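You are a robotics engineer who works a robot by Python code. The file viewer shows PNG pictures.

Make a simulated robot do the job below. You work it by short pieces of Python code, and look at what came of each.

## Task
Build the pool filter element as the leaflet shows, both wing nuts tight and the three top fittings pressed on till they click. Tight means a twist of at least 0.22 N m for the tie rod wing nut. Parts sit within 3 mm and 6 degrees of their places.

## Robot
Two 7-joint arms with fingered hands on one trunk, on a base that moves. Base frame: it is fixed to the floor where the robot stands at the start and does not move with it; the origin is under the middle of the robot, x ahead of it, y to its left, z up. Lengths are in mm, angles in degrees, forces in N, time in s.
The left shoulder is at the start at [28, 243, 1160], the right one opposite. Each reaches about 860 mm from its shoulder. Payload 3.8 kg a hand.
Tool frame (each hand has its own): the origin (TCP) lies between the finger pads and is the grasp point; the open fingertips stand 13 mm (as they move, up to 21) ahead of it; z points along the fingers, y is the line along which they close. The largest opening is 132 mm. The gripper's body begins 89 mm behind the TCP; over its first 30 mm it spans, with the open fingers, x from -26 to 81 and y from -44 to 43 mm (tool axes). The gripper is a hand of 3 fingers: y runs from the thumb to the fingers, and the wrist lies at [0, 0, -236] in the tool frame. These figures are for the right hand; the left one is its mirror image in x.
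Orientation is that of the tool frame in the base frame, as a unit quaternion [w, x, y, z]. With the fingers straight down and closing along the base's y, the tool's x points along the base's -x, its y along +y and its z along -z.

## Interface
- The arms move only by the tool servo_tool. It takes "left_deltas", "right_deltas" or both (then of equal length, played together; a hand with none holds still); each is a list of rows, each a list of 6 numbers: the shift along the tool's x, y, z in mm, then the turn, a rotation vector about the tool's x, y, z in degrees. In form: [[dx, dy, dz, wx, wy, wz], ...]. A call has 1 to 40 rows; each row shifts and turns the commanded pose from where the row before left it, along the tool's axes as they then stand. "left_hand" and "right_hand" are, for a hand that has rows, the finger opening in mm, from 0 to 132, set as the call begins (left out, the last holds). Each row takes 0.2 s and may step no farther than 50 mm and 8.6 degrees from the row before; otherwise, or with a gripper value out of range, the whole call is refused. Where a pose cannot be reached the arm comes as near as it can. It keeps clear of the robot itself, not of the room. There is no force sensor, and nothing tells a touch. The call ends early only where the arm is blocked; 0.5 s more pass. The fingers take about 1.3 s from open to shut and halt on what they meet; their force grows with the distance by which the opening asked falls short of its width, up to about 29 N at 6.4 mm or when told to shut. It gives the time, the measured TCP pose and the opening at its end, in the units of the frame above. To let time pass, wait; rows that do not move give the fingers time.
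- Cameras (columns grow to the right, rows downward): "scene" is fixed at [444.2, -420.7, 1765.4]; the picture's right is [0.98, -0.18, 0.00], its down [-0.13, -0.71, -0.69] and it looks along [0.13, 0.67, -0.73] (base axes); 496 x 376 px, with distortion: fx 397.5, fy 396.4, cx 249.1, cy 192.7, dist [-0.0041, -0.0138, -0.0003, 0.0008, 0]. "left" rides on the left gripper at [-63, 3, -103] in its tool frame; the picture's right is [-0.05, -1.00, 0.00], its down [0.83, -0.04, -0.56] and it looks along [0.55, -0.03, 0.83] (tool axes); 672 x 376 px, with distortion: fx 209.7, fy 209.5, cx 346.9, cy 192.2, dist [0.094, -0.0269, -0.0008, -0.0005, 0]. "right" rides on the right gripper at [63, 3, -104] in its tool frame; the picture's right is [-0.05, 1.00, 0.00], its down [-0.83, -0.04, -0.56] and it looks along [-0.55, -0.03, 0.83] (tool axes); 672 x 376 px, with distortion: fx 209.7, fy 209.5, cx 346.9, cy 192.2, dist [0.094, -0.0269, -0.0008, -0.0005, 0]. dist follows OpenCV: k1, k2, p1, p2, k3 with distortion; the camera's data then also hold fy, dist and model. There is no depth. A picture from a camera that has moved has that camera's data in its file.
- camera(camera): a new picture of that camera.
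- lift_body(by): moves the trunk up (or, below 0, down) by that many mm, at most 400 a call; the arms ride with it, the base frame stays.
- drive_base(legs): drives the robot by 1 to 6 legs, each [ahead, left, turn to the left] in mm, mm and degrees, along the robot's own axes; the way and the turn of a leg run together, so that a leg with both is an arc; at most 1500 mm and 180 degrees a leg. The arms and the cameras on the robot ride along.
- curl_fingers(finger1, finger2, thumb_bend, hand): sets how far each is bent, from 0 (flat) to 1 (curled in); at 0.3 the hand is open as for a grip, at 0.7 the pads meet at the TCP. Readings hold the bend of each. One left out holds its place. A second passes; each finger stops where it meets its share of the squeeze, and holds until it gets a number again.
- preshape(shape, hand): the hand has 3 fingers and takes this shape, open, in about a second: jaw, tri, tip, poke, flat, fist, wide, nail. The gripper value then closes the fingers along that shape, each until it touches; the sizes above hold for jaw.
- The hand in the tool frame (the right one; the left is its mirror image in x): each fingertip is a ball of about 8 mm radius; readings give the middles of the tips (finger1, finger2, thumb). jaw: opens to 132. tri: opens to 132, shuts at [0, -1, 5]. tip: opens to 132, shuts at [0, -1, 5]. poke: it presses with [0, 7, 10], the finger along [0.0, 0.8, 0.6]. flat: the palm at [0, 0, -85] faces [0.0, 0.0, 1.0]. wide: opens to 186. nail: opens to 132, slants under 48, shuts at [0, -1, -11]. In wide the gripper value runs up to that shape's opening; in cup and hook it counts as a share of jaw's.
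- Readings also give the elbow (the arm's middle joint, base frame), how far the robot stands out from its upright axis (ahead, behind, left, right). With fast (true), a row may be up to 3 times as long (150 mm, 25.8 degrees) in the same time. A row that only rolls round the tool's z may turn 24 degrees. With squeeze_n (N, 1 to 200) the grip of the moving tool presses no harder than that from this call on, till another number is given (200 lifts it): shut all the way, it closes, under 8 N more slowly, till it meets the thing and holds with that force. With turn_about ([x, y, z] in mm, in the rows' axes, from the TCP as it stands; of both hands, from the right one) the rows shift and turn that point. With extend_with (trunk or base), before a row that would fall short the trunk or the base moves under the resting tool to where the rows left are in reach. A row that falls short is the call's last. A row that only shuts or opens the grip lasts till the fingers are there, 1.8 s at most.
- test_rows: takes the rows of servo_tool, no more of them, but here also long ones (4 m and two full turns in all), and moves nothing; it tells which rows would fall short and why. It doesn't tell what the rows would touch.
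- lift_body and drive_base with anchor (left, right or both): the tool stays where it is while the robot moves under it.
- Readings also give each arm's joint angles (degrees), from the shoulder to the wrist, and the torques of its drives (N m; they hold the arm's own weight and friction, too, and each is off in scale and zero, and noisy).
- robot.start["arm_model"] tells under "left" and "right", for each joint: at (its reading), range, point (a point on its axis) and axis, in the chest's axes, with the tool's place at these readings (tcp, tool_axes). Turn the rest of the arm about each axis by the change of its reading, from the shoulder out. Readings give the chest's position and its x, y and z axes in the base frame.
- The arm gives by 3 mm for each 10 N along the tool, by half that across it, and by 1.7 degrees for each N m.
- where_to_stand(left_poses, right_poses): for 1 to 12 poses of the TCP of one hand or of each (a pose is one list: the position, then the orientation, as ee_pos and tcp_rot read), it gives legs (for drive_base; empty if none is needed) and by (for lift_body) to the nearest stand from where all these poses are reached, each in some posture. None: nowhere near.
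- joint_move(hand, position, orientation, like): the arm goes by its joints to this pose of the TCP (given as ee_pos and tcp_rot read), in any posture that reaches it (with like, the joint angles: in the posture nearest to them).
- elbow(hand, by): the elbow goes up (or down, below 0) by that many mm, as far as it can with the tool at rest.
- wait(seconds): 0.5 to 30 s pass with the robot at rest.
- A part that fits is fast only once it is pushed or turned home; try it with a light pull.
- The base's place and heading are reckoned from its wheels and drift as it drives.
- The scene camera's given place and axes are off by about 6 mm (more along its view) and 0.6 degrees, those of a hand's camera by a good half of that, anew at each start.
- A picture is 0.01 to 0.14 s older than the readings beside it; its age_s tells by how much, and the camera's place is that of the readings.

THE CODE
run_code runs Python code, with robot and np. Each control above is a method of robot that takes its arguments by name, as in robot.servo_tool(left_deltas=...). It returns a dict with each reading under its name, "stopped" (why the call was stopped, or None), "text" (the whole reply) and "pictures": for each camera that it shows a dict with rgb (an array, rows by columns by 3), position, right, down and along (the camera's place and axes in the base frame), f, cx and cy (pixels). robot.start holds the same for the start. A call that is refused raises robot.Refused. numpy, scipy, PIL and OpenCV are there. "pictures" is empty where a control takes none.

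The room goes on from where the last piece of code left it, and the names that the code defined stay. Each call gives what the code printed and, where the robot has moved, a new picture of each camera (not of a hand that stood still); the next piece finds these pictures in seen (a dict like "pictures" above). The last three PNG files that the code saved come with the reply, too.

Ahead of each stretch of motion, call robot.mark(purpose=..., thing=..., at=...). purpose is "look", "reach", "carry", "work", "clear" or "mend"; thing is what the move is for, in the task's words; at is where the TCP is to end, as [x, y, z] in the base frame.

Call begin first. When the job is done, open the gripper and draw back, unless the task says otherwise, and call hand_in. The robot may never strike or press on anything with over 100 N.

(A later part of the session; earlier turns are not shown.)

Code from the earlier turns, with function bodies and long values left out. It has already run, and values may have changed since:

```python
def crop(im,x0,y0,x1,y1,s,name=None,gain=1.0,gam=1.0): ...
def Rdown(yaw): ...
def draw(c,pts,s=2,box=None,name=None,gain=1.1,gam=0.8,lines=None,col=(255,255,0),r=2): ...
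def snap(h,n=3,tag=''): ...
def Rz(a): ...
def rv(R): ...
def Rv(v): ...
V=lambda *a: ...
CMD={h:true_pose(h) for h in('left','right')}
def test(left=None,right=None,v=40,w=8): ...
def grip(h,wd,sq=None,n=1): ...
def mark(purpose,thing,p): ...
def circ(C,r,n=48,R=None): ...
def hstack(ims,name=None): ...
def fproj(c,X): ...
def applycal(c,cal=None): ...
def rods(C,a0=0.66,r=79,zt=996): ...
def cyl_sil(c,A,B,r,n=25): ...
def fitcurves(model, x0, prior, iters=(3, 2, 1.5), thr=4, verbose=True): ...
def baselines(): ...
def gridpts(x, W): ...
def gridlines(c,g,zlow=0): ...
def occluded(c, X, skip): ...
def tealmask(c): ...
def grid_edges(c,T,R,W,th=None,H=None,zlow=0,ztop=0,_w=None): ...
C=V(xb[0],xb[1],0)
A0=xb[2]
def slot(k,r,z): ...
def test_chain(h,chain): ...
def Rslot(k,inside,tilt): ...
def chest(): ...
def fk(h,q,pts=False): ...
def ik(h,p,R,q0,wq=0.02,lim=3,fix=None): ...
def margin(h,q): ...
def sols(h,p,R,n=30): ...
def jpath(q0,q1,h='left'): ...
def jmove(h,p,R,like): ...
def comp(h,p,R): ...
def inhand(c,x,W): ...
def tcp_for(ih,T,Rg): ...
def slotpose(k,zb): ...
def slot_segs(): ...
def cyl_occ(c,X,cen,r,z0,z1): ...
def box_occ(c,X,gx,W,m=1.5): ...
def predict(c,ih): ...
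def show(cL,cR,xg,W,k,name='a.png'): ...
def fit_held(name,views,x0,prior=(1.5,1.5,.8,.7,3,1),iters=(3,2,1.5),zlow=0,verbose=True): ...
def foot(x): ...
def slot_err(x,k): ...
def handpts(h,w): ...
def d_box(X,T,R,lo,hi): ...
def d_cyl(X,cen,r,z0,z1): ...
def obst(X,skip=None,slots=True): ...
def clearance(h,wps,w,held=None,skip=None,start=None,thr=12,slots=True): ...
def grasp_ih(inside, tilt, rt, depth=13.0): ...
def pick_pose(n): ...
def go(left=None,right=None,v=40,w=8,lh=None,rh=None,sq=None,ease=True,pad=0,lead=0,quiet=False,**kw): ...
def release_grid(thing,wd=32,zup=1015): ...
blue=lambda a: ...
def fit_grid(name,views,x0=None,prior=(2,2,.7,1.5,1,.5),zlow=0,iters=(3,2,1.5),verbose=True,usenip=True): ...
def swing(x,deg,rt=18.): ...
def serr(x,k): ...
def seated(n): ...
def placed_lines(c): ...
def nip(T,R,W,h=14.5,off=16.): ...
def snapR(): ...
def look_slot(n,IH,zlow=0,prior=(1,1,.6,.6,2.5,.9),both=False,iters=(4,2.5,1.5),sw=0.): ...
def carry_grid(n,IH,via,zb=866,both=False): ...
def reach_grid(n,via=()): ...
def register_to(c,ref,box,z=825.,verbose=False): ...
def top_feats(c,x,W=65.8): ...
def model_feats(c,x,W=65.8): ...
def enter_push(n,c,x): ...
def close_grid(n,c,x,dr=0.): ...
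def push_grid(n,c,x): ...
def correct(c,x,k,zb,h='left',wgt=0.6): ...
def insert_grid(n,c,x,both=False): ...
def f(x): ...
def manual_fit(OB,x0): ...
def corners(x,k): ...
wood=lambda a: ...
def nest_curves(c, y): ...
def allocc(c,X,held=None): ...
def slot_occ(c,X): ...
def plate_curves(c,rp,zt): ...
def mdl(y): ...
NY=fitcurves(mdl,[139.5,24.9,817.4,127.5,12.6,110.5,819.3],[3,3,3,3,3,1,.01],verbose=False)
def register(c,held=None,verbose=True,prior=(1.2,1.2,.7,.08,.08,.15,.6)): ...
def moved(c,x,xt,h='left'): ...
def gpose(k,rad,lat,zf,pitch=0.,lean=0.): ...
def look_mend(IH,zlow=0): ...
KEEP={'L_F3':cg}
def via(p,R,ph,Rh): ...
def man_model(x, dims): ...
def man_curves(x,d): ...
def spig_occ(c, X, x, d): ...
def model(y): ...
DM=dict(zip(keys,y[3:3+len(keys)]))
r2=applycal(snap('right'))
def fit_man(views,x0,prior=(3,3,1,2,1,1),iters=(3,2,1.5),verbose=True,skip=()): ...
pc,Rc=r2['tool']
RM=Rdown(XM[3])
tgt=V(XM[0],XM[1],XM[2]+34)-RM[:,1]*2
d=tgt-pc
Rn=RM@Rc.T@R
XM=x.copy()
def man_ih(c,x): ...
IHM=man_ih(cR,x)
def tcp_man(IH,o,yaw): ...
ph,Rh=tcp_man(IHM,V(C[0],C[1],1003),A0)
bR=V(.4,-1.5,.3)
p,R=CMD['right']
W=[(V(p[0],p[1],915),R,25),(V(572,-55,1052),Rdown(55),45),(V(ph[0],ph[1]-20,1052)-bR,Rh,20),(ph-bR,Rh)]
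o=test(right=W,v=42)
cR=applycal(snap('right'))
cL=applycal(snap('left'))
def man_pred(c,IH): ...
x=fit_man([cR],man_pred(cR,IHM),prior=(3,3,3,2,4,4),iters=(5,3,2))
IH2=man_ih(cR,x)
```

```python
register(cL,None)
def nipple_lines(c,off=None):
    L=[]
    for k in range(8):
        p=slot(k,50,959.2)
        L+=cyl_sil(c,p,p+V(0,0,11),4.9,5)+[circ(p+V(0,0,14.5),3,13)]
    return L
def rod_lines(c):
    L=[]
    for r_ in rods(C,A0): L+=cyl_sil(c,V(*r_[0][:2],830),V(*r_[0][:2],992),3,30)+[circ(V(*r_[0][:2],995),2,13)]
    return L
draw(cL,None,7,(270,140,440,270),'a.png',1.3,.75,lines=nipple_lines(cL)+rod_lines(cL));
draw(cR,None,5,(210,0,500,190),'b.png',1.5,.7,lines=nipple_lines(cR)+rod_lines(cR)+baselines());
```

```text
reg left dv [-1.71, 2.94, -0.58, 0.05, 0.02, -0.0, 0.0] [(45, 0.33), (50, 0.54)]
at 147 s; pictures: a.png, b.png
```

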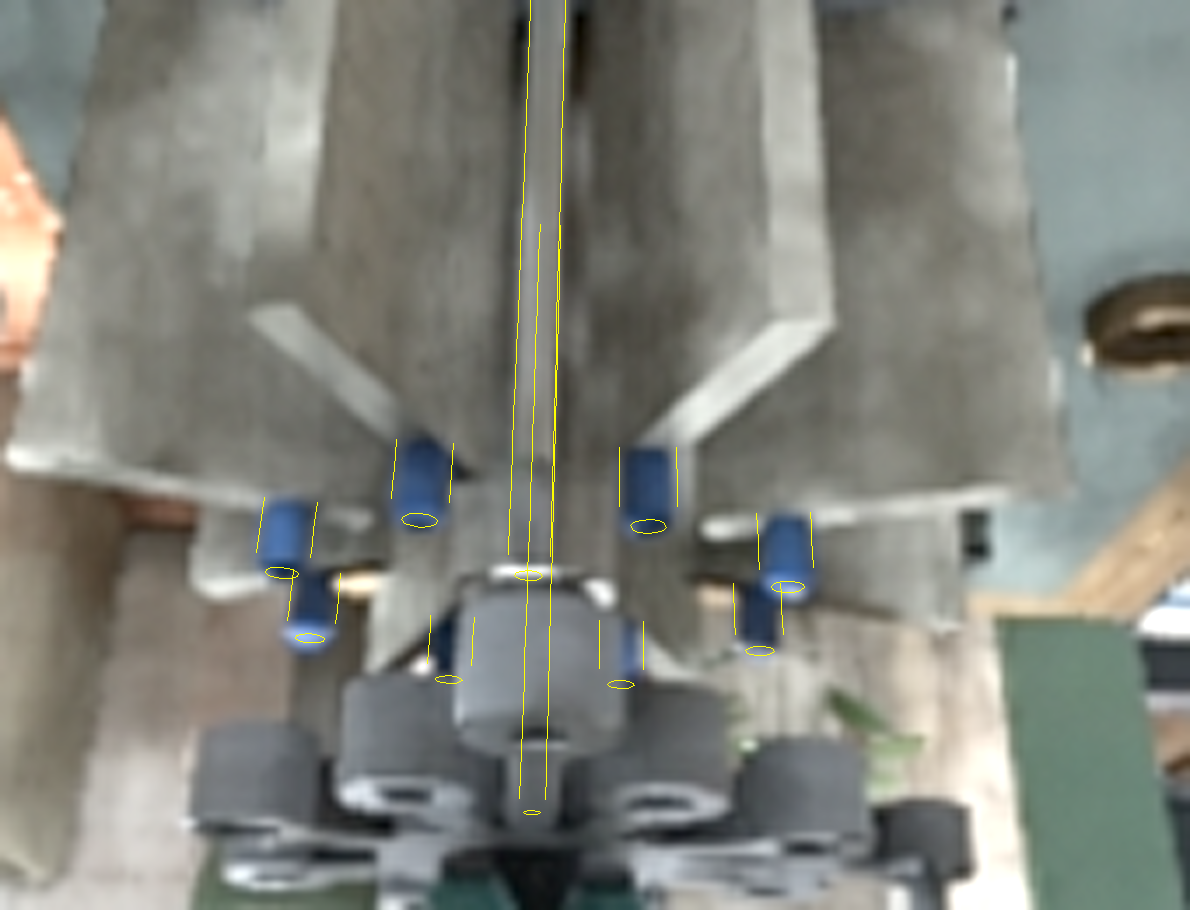

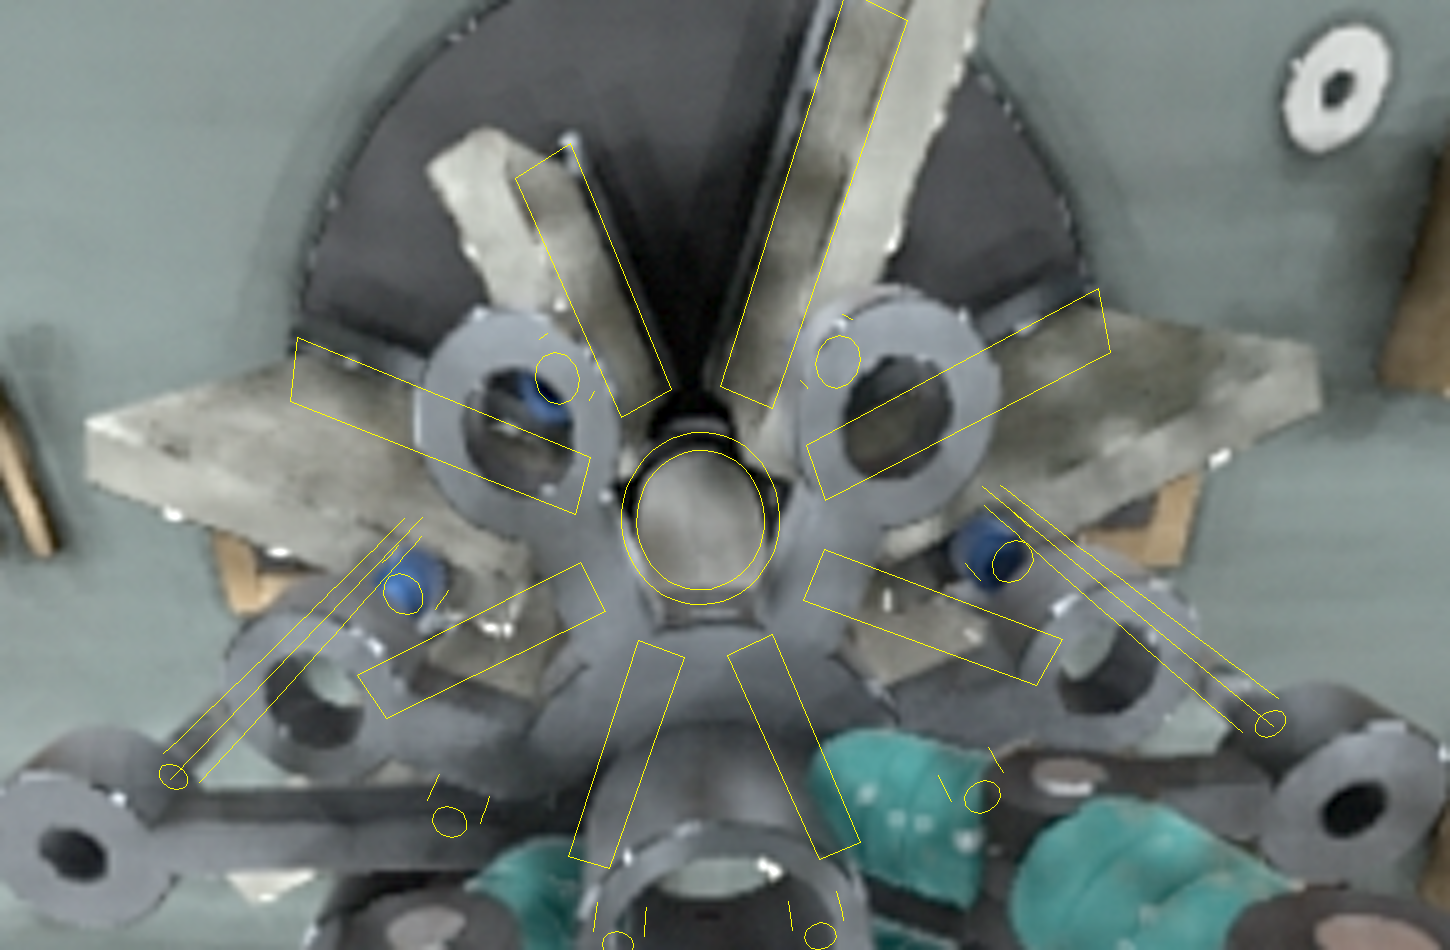

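```python
def blue(im): return np.clip(im[...,2]-.5*(im[...,0]+im[...,1]),0,None)/(im.mean(-1)+20)*200
def man_solid(X,x,d,m=1.0):
    R=Rv(V(x[4],x[5],0))@Rz(x[3]);Q=(X-V(*x[:3]))@R;r=np.hypot(Q[...,0],Q[...,1]);z=Q[...,2];inz=(z>-m)&(z<d['zs']+m)
    s=(inz&(r<26+m))|((r<d['rsp']+m)&(z>0)&(z<d['zsp']+m))
    for a,rr,ro,hw in [(22.5+45*k,d['rs'],d['ros'],5) for k in range(8)]+[(90,d['rr'],d['ror'],4),(-90,d['rr'],d['ror'],4),(0,76,8,5)]:
        q=Q@Rz(a);s|=inz&((np.hypot(q[...,0]-rr,q[...,1])<ro+m)|((q[...,0]>0)&(q[...,0]<rr)&(abs(q[...,1])<hw+m)&(z>4)))
    return s
def man_occ(c,X,x,d,m=1.0,t0=0.):
    D=c['position']-X;L=np.linalg.norm(D,axis=1);t=np.arange(t0,260,1.)
    Q=X[:,None]+(D/L[:,None])[:,None]*t[None,:,None]
    return (man_solid(Q,x,d,m)&(t[None]<L[:,None])).any(1)
def ring_sils(c,x,d):
    R=Rv(V(x[4],x[5],0))@Rz(x[3]);o=V(*x[:3]);out=[]
    for a,rr,ro in [(22.5+45*k,d['rs'],d['ros']) for k in range(8)]+[(90,d['rr'],d['ror']),(-90,d['rr'],d['ror'])]:
        p=o+R@(Rz(a)@V(rr,0,0));out+=cyl_sil(c,p+R[:,2]*2,p+R[:,2]*(d['zs']-2),ro,9)+[circ(p,ro,33,R)]
    return out
def joint_man(cR,cL,x0,verbose=True,iters=(2.5,2,1.5),xp=(2,2,2,1.5,1.5,1.5)):
    MR_,ML_=tealmask(cR),tealmask(cL);keep={}
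    def K(key,f):
        if key not in keep: keep[key]=f()
        return keep[key]
    def model(y):
        x=y[:6];cR['dv']=y[6:12].copy();applycal(cR);out=[]
        cs=man_curves(x,DM);U=fproj(cR,cs['sp']);T=np.gradient(U,axis=0);N=np.c_[T[:,1],-T[:,0]];sg=1 if ((U-U.mean(0))*N).sum()>0 else -1
        for n,X in cs.items():
            if n[0] in 'hq' and x[2]<985: continue
            out.append((cR,X,dict(mask=MR_,keep=K(('R',n),lambda:np.ones(len(X),bool) if n in('sp','si') else ~spig_occ(cR,X,x,DM)),tang=.8,thr=3,sign=(-1 if n in('si',) or n[0]=='q' else 0)*-sg)))
        for j,X in enumerate(ring_sils(cL,x,DM)):
            out.append((cL,X,dict(mask=ML_,keep=K(('L',j),lambda:~man_occ(cL,X,x,DM,-.3,3.)),tang=.6,thr=5)))
        for k in range(8):
            p=slot(k,50,959.2)
            for j,X in enumerate(cyl_sil(cR,p+V(0,0,1),p+V(0,0,10),4.6,5)):
                out.append((cR,X,dict(mask=MR_,fn=blue,keep=K(('N',k,j),lambda:~man_occ(cR,X,x,DM)),tang=.5,thr=8)))
        for j,(X,kp) in enumerate(plate_curves(cR,NY[5],NY[6])):
            out.append((cR,X,dict(mask=MR_,keep=K(('P',j),lambda:kp&~(allocc(cR,X)|slot_occ(cR,X)|man_occ(cR,X,x,DM))),tang=1,thr=4)))
        for i,r_ in enumerate(rods(C,A0,r=79.6)):
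            for j,X in enumerate(cyl_sil(cR,V(*r_[0][:2],930),V(*r_[0][:2],990),3,25)):
                out.append((cR,X,dict(mask=MR_,keep=K(('D',i,j),lambda:~man_occ(cR,X,x,DM)),tang=.6,thr=5)))
        return out
    y=fitcurves(model,np.r_[x0,np.zeros(6)],np.r_[xp,1.2,1.2,.8,.1,.1,.15],iters=iters,verbose=False);model(y)
    if verbose: print('manifold off',np.round(y[:6]-np.r_[C[:2],0,A0,0,0],2).tolist(),'dvR',np.round(y[6:],2).tolist())
    return y[:6]
x=joint_man(cR,cL,x)
draw(cL,None,7,(270,180,440,290),'a.png',1.3,.75,lines=nipple_lines(cL)+ring_sils(cL,x,DM));
draw(cR,None,5,(210,0,500,190),'b.png',1.5,.7,lines=nipple_lines(cR)+rod_lines(cR)+list(man_curves(x,DM).values())+[X for X,kp in plate_curves(cR,NY[5],NY[6])]);
```

```text
manifold off [0.2, 0.92, 1003.89, -1.29, -1.24, 0.19] dvR [-0.38, 1.68, 1.34, 0.06, -0.15, 0.04]
at 147 s; pictures: a.png, b.png
```

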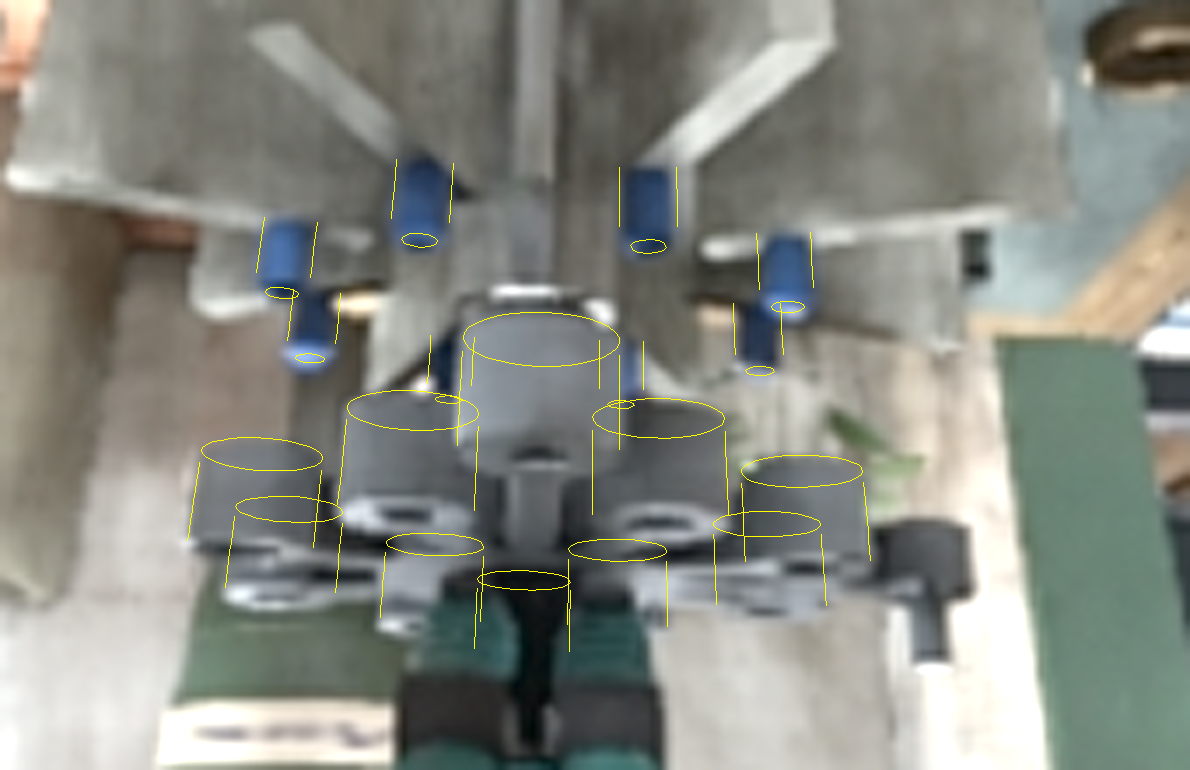

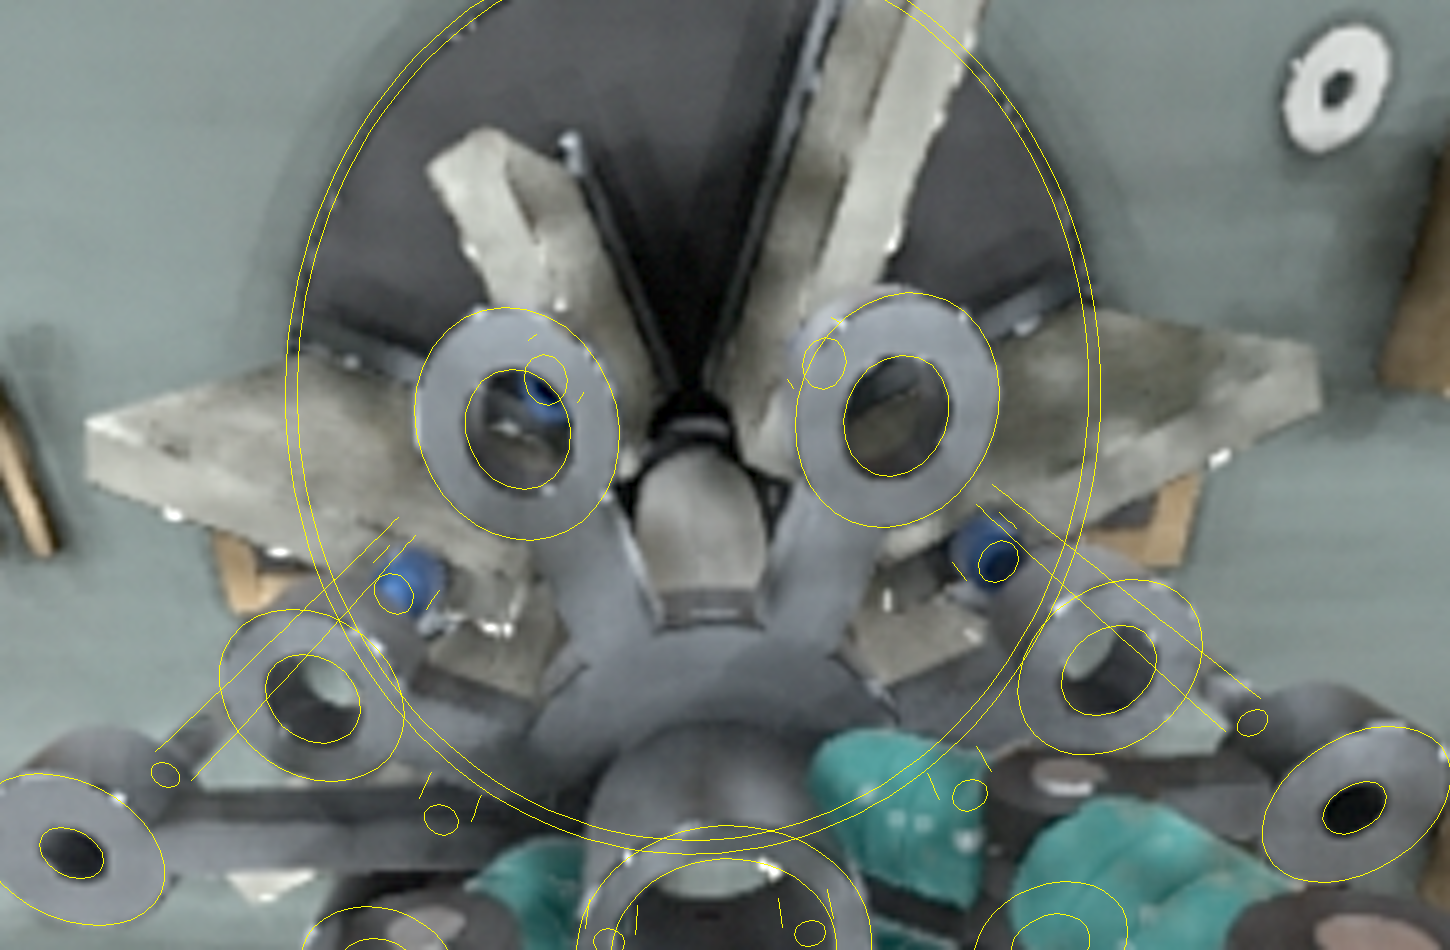

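```python
def man_correct(c,x,zb,wgt=.5,MB=V(.6,-1.,.3)):
    o=V(*x[:3]);Rm=Rv(V(x[4],x[5],0))@Rz(x[3]);Rc=Rz(A0)@Rm.T;pt=c['tool'][0]+c['dv'][:3];e=pt-CMD['right'][0]
    return CMD['right'][0]+(Rc@(pt-o)+V(C[0],C[1],zb)-pt)+wgt*(e-MB),Rc@CMD['right'][1]
def man_look(IH,**k):
    cR=applycal(snap('right'));cL=applycal(snap('left'));cL['dv']=KEEP['L_man3']['dv'].copy();applycal(cL);register(cL,None,verbose=True)
    x=fit_man([cR],man_pred(cR,IH),prior=(2,2,2,2,2,2),iters=(3,2),verbose=False);x=joint_man(cR,cL,x,**k)
    print('in hand',man_ih(cR,x)[0],rv(man_ih(cR,x)[1]@IH[1].T))
    hstack([draw(cL,None,6,(290,170,420,290),None,1.3,.75,lines=ring_sils(cL,x,DM)),crop(cL['rgb'],290,170,420,290,6,None,1.3,.75)],'a.png')
    crop(cR['rgb'],200,30,510,200,5,'b.png',1.6,.65)
    return cR,cL,x
x[1]-=.3;IHM=man_ih(cR,x)
t=man_correct(cR,x,998.);print(t[0]-CMD['right'][0])
go(right=[t],v=5,w=1.5)
cR,cL,x=man_look(IHM)
```

```text
[ 0.  -0.8 -5.7]
right t=147.7 at [ 550.   162.5 1030.9] err [ 1.4 -1.5 -1. ] rot [0.13, -0.26, 0.13] read- [-0.2  1.2  0.3] w 21.4 tips [[12.0, 20.1, 5.2], [-12.0, 17.3, 5.3], [0.4, -17.1, 2.8]]
    j [106.5, 39.1, -66.5, 108.5, 100.7, -94.2, 0.6] tq [13.62, 5.5, 7.63, -1.42, 0.05, -0.07, 0.05] chest [ 178.7  155.2 1163.5]
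reg left dv [-1.78, 2.6, -0.46, 0.05, 0.03, -0.0, 0.0] [(50, 0.43), (47, 0.75)]
manifold off [-0.1, 0.23, 998.2, 0.35, 0.25, -0.12] dvR [-0.67, 0.74, 1.81, -0.01, 0.02, 0.13]
in hand [ 2.   1.8 34.6] [ 0.  -0.2 -0. ]
at 148 s; pictures: scene, right, a.png, b.png
```

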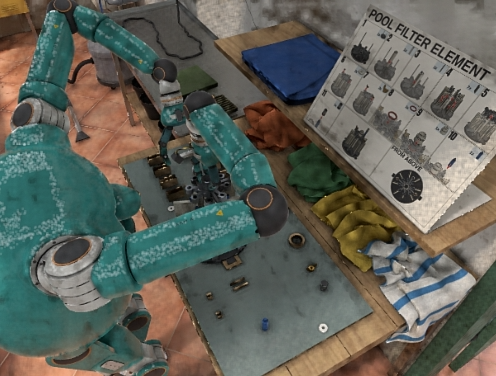

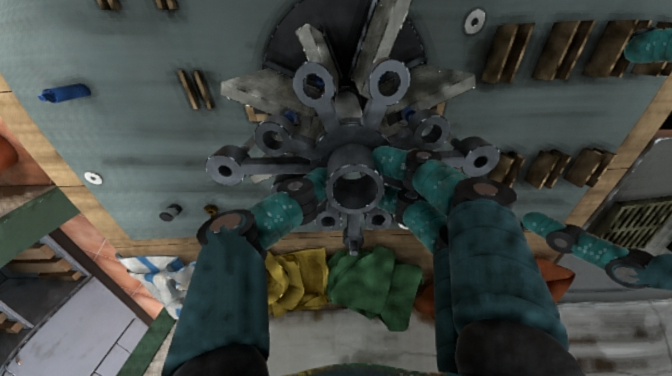

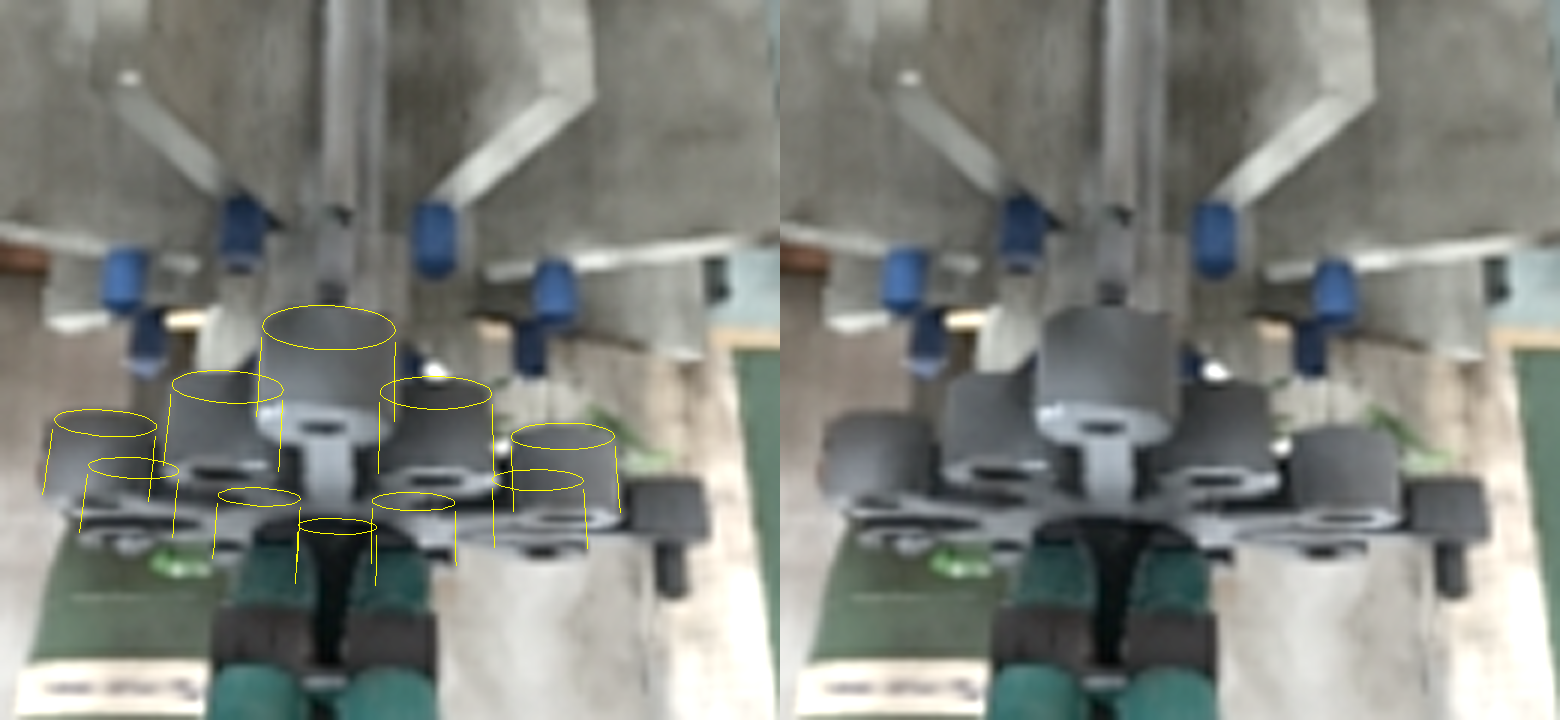

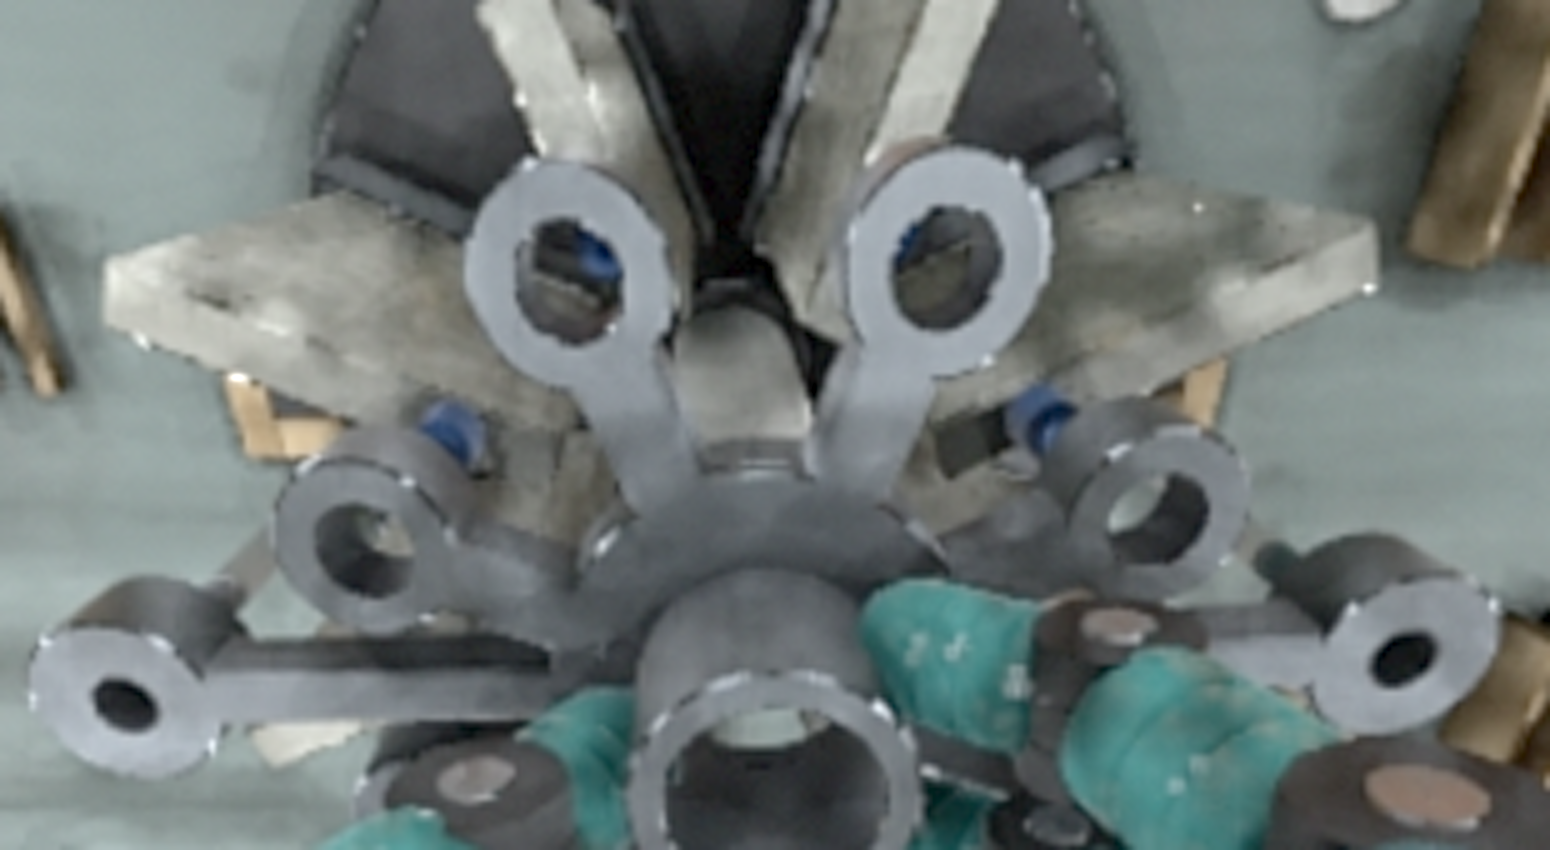

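```python
IHM=man_ih(cR,x)
p,R=CMD['right'];Rn=Rz(-.2)@R
go(right=[(p+V(0,0,-11),Rn)],v=5,w=1.5)
cR,cL,x=man_look(IHM)
```

```text
right t=148.7 at [ 549.4  163.7 1019.8] err [ 0.9 -0.3 -1.1] rot [0.05, -0.11, -0.07] read- [-0.6  0.4  1.2] w 21.4 tips [[12.0, 20.1, 5.2], [-12.0, 17.3, 5.3], [0.4, -17.1, 2.8]]
    j [105.5, 38.8, -67.2, 108.9, 99.5, -93.4, 1.3] tq [14.16, 4.47, 7.23, -1.27, 0.04, -0.13, 0.05] chest [ 178.8  155.4 1163.5]
reg left dv [-1.81, 2.86, -0.61, 0.05, 0.02, -0.01, 0.0] [(50, 0.36), (48, 0.51)]
manifold off [-0.87, 1.27, 986.41, 0.04, 0.15, -0.05] dvR [-0.76, 0.78, 1.02, -0.02, -0.02, 0.12]
in hand [ 2.1  1.7 34.5] [ 0.  -0.  -0.1]
at 149 s; pictures: scene, right, a.png, b.png
```

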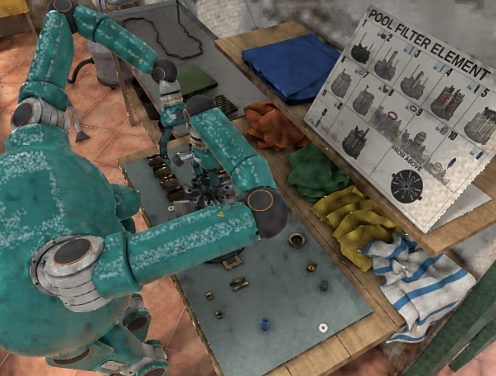

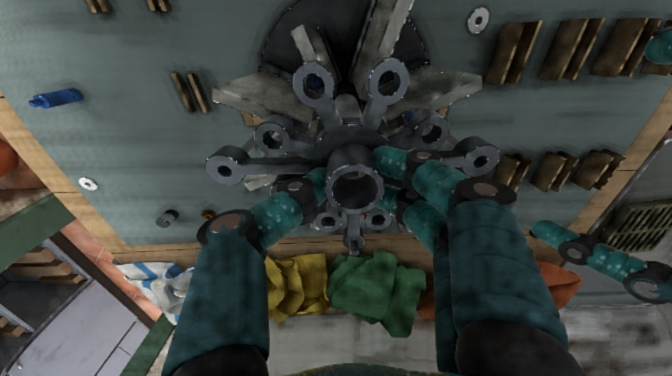

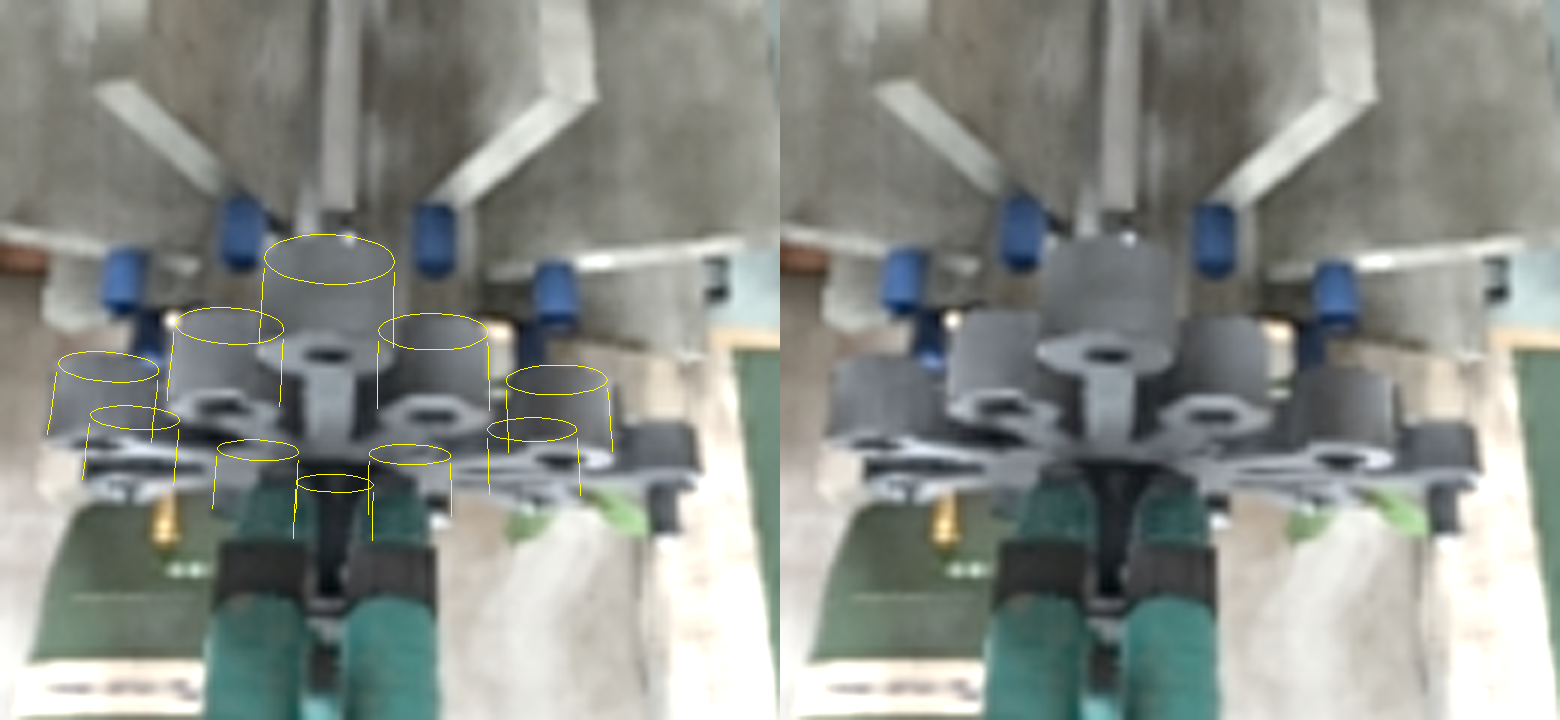

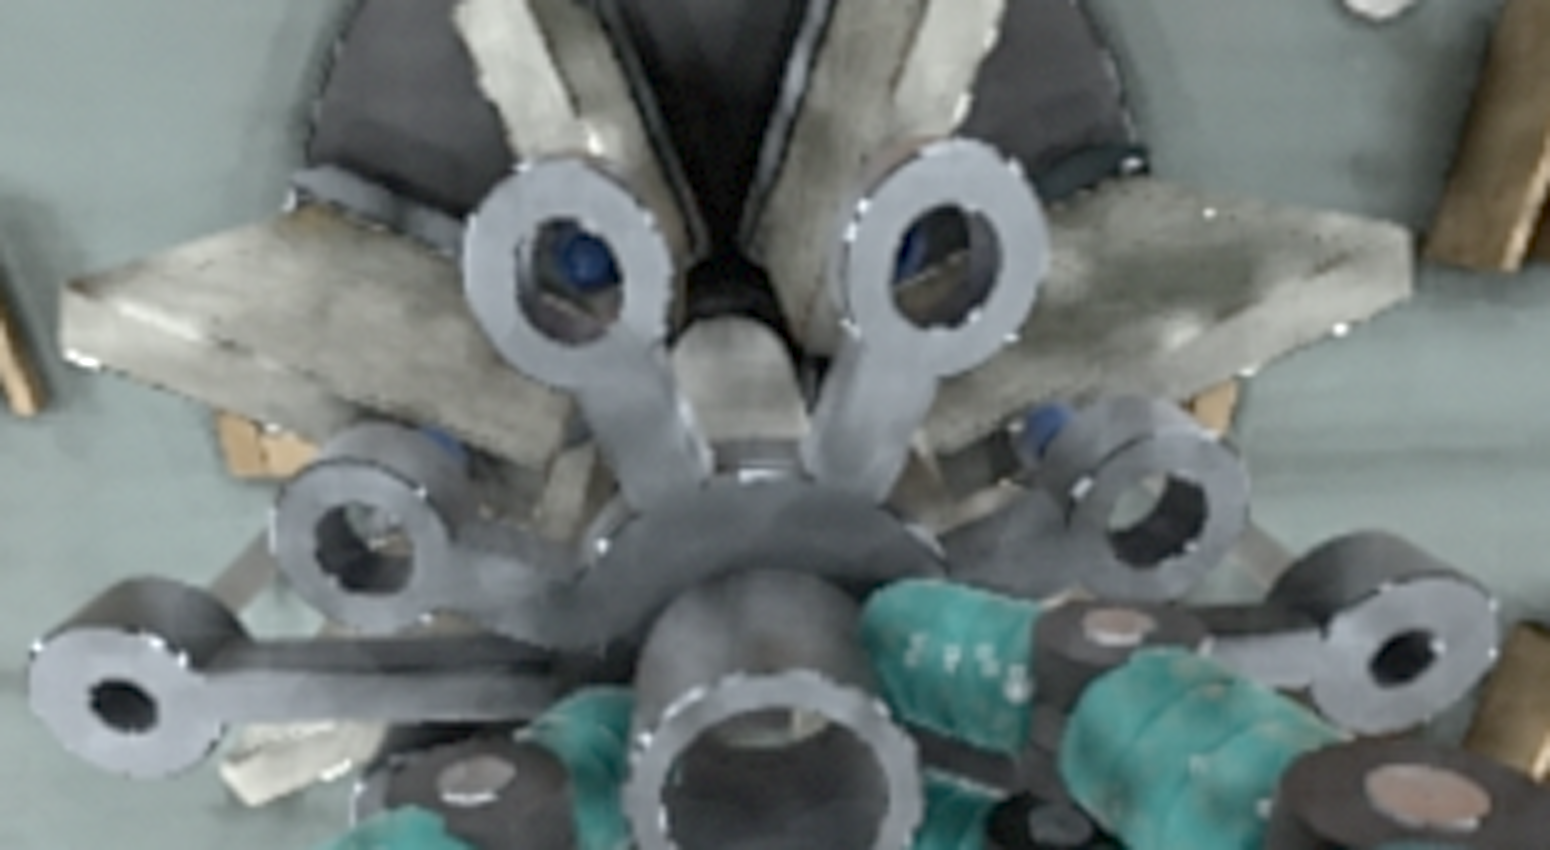

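```python
p,R=CMD['right']
go(right=[(p+V(.4,-.6,-6),R,3),(p+V(.4,-.6,968.5-986.6),R)],v=6,w=1.5)
cR,cL,x=man_look(IHM)
```

```text
right t=150.0 at [ 550.2  161.9 1002.3] err [ 1.2 -1.5 -0.5] rot [0.08, -0.1, -0.01] read- [0.  0.3 0.4] w 21.4 tips [[12.0, 20.1, 5.2], [-12.0, 17.3, 5.3], [0.4, -17.1, 2.8]]
    j [103.8, 38.5, -68.4, 109.6, 97.4, -92.2, 1.4] tq [13.95, 4.62, 7.4, -1.09, -0.02, -0.04, 0.06] chest [ 178.7  155.2 1163.5]
reg left dv [-1.76, 2.71, -0.51, 0.05, 0.03, -0.0, 0.08] [(1, 0.87), (50, 0.37), (47, 0.64)]
manifold off [0.16, 0.01, 969.19, -0.16, 0.28, 0.14] dvR [-0.71, 1.15, 1.68, 0.01, 0.01, -0.06]
in hand [ 1.9  1.8 34.9] [-0.1  0.1 -0. ]
at 150 s; pictures: scene, right, a.png, b.png
```

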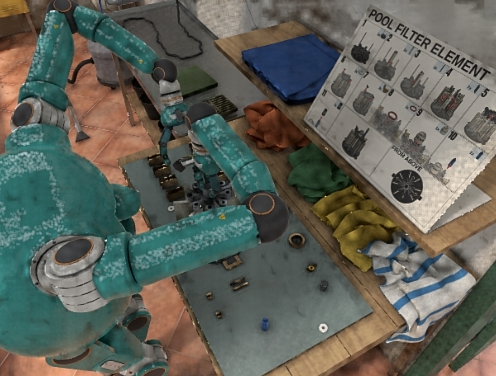

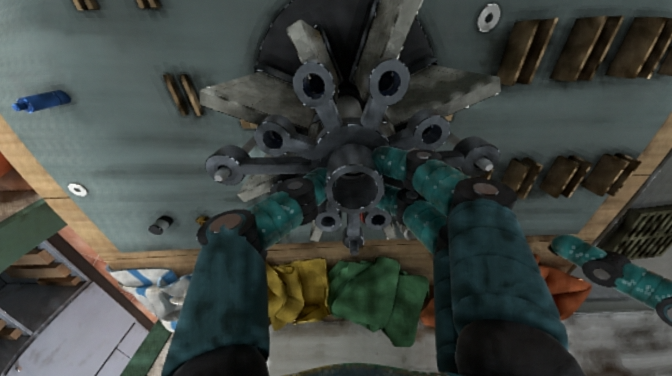

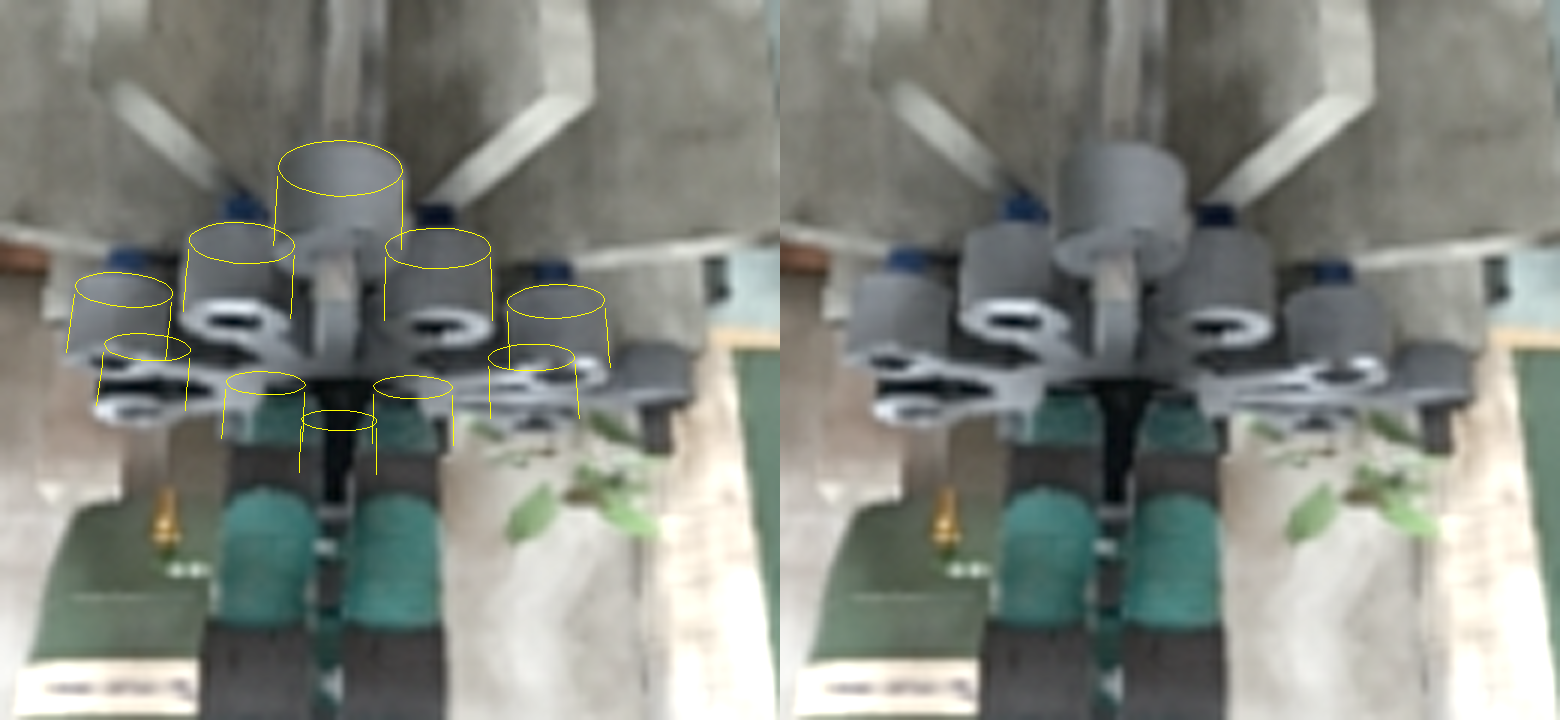

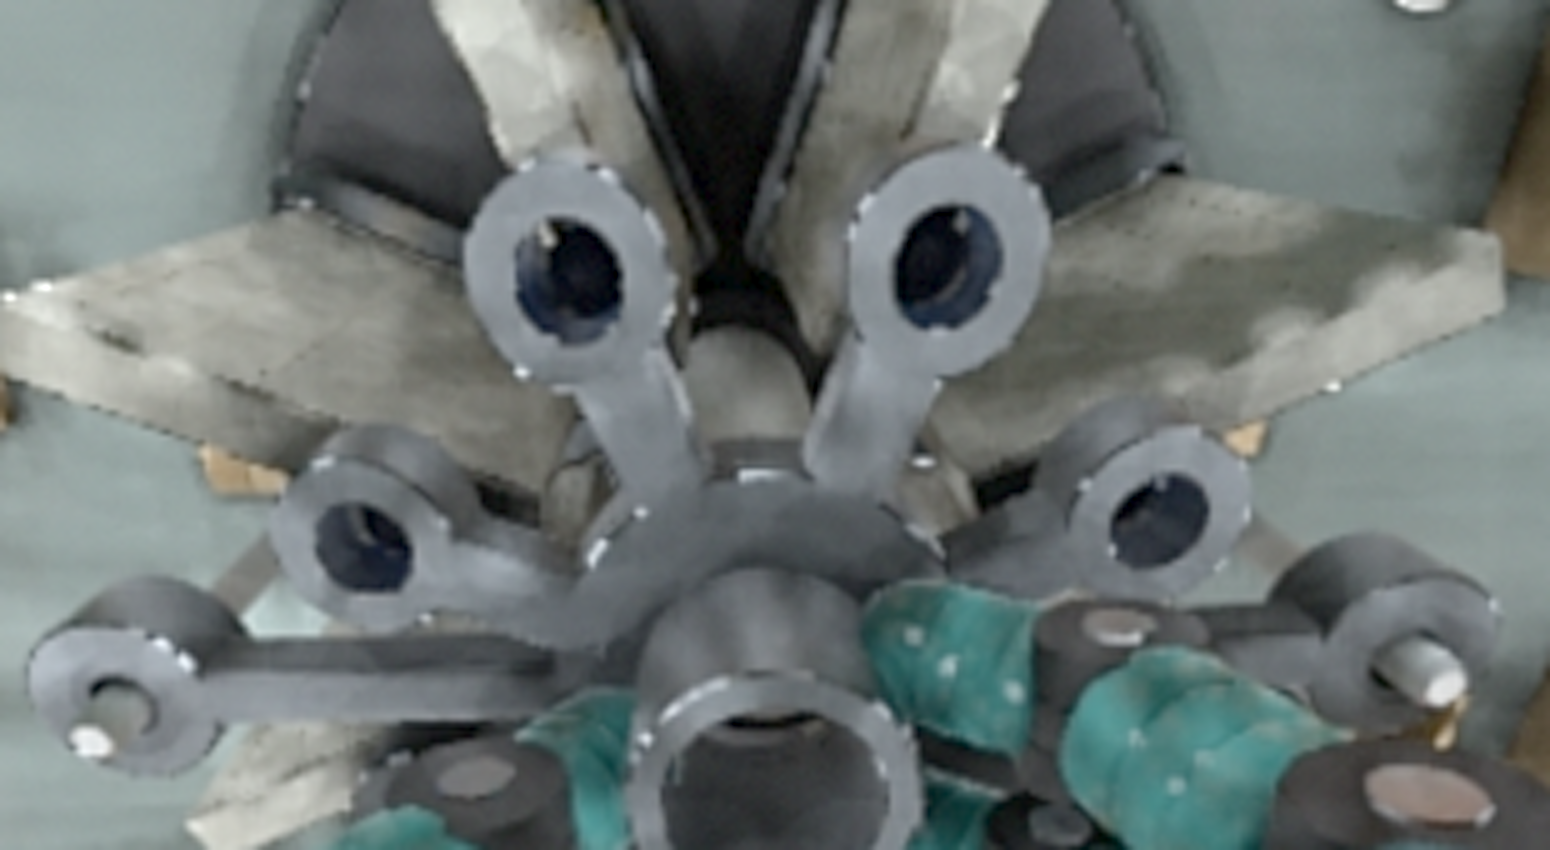

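```python
KEEP['R_man4']=cR
p,R=CMD['right']
go(right=[(p+V(0,0,956.2-969.0),R)],v=5,w=1.5)
cR,cL,x=man_look(IHM)
```

```text
right t=151.0 at [550.5 161.6 993.8] err [ 1.5 -1.8  3.8] rot [0.21, -0.16, -0.19] read- [-0.3 -0.2  0.4] w 21.8 tips [[12.0, 20.1, 5.2], [-12.0, 17.3, 5.3], [0.2, -15.3, 3.2]]
    j [102.9, 38.4, -69.0, 109.8, 96.2, -91.5, 1.3] tq [11.41, 3.19, 4.95, -1.22, -0.02, 0.1, 0.04] chest [ 178.   155.1 1163.7]
reg left dv [-2.04, 2.37, -0.44, 0.04, 0.03, -0.02, 0.0] [(47, 0.39), (47, 0.79)]
manifold off [0.65, -0.17, 961.17, -0.28, -0.19, 0.08] dvR [-0.22, 1.47, 1.2, -0.02, 0.01, 0.11]
in hand [ 2.3  1.5 33.9] [0.5 0.1 0.1]
at 151 s; pictures: scene, right, a.png, b.png
```

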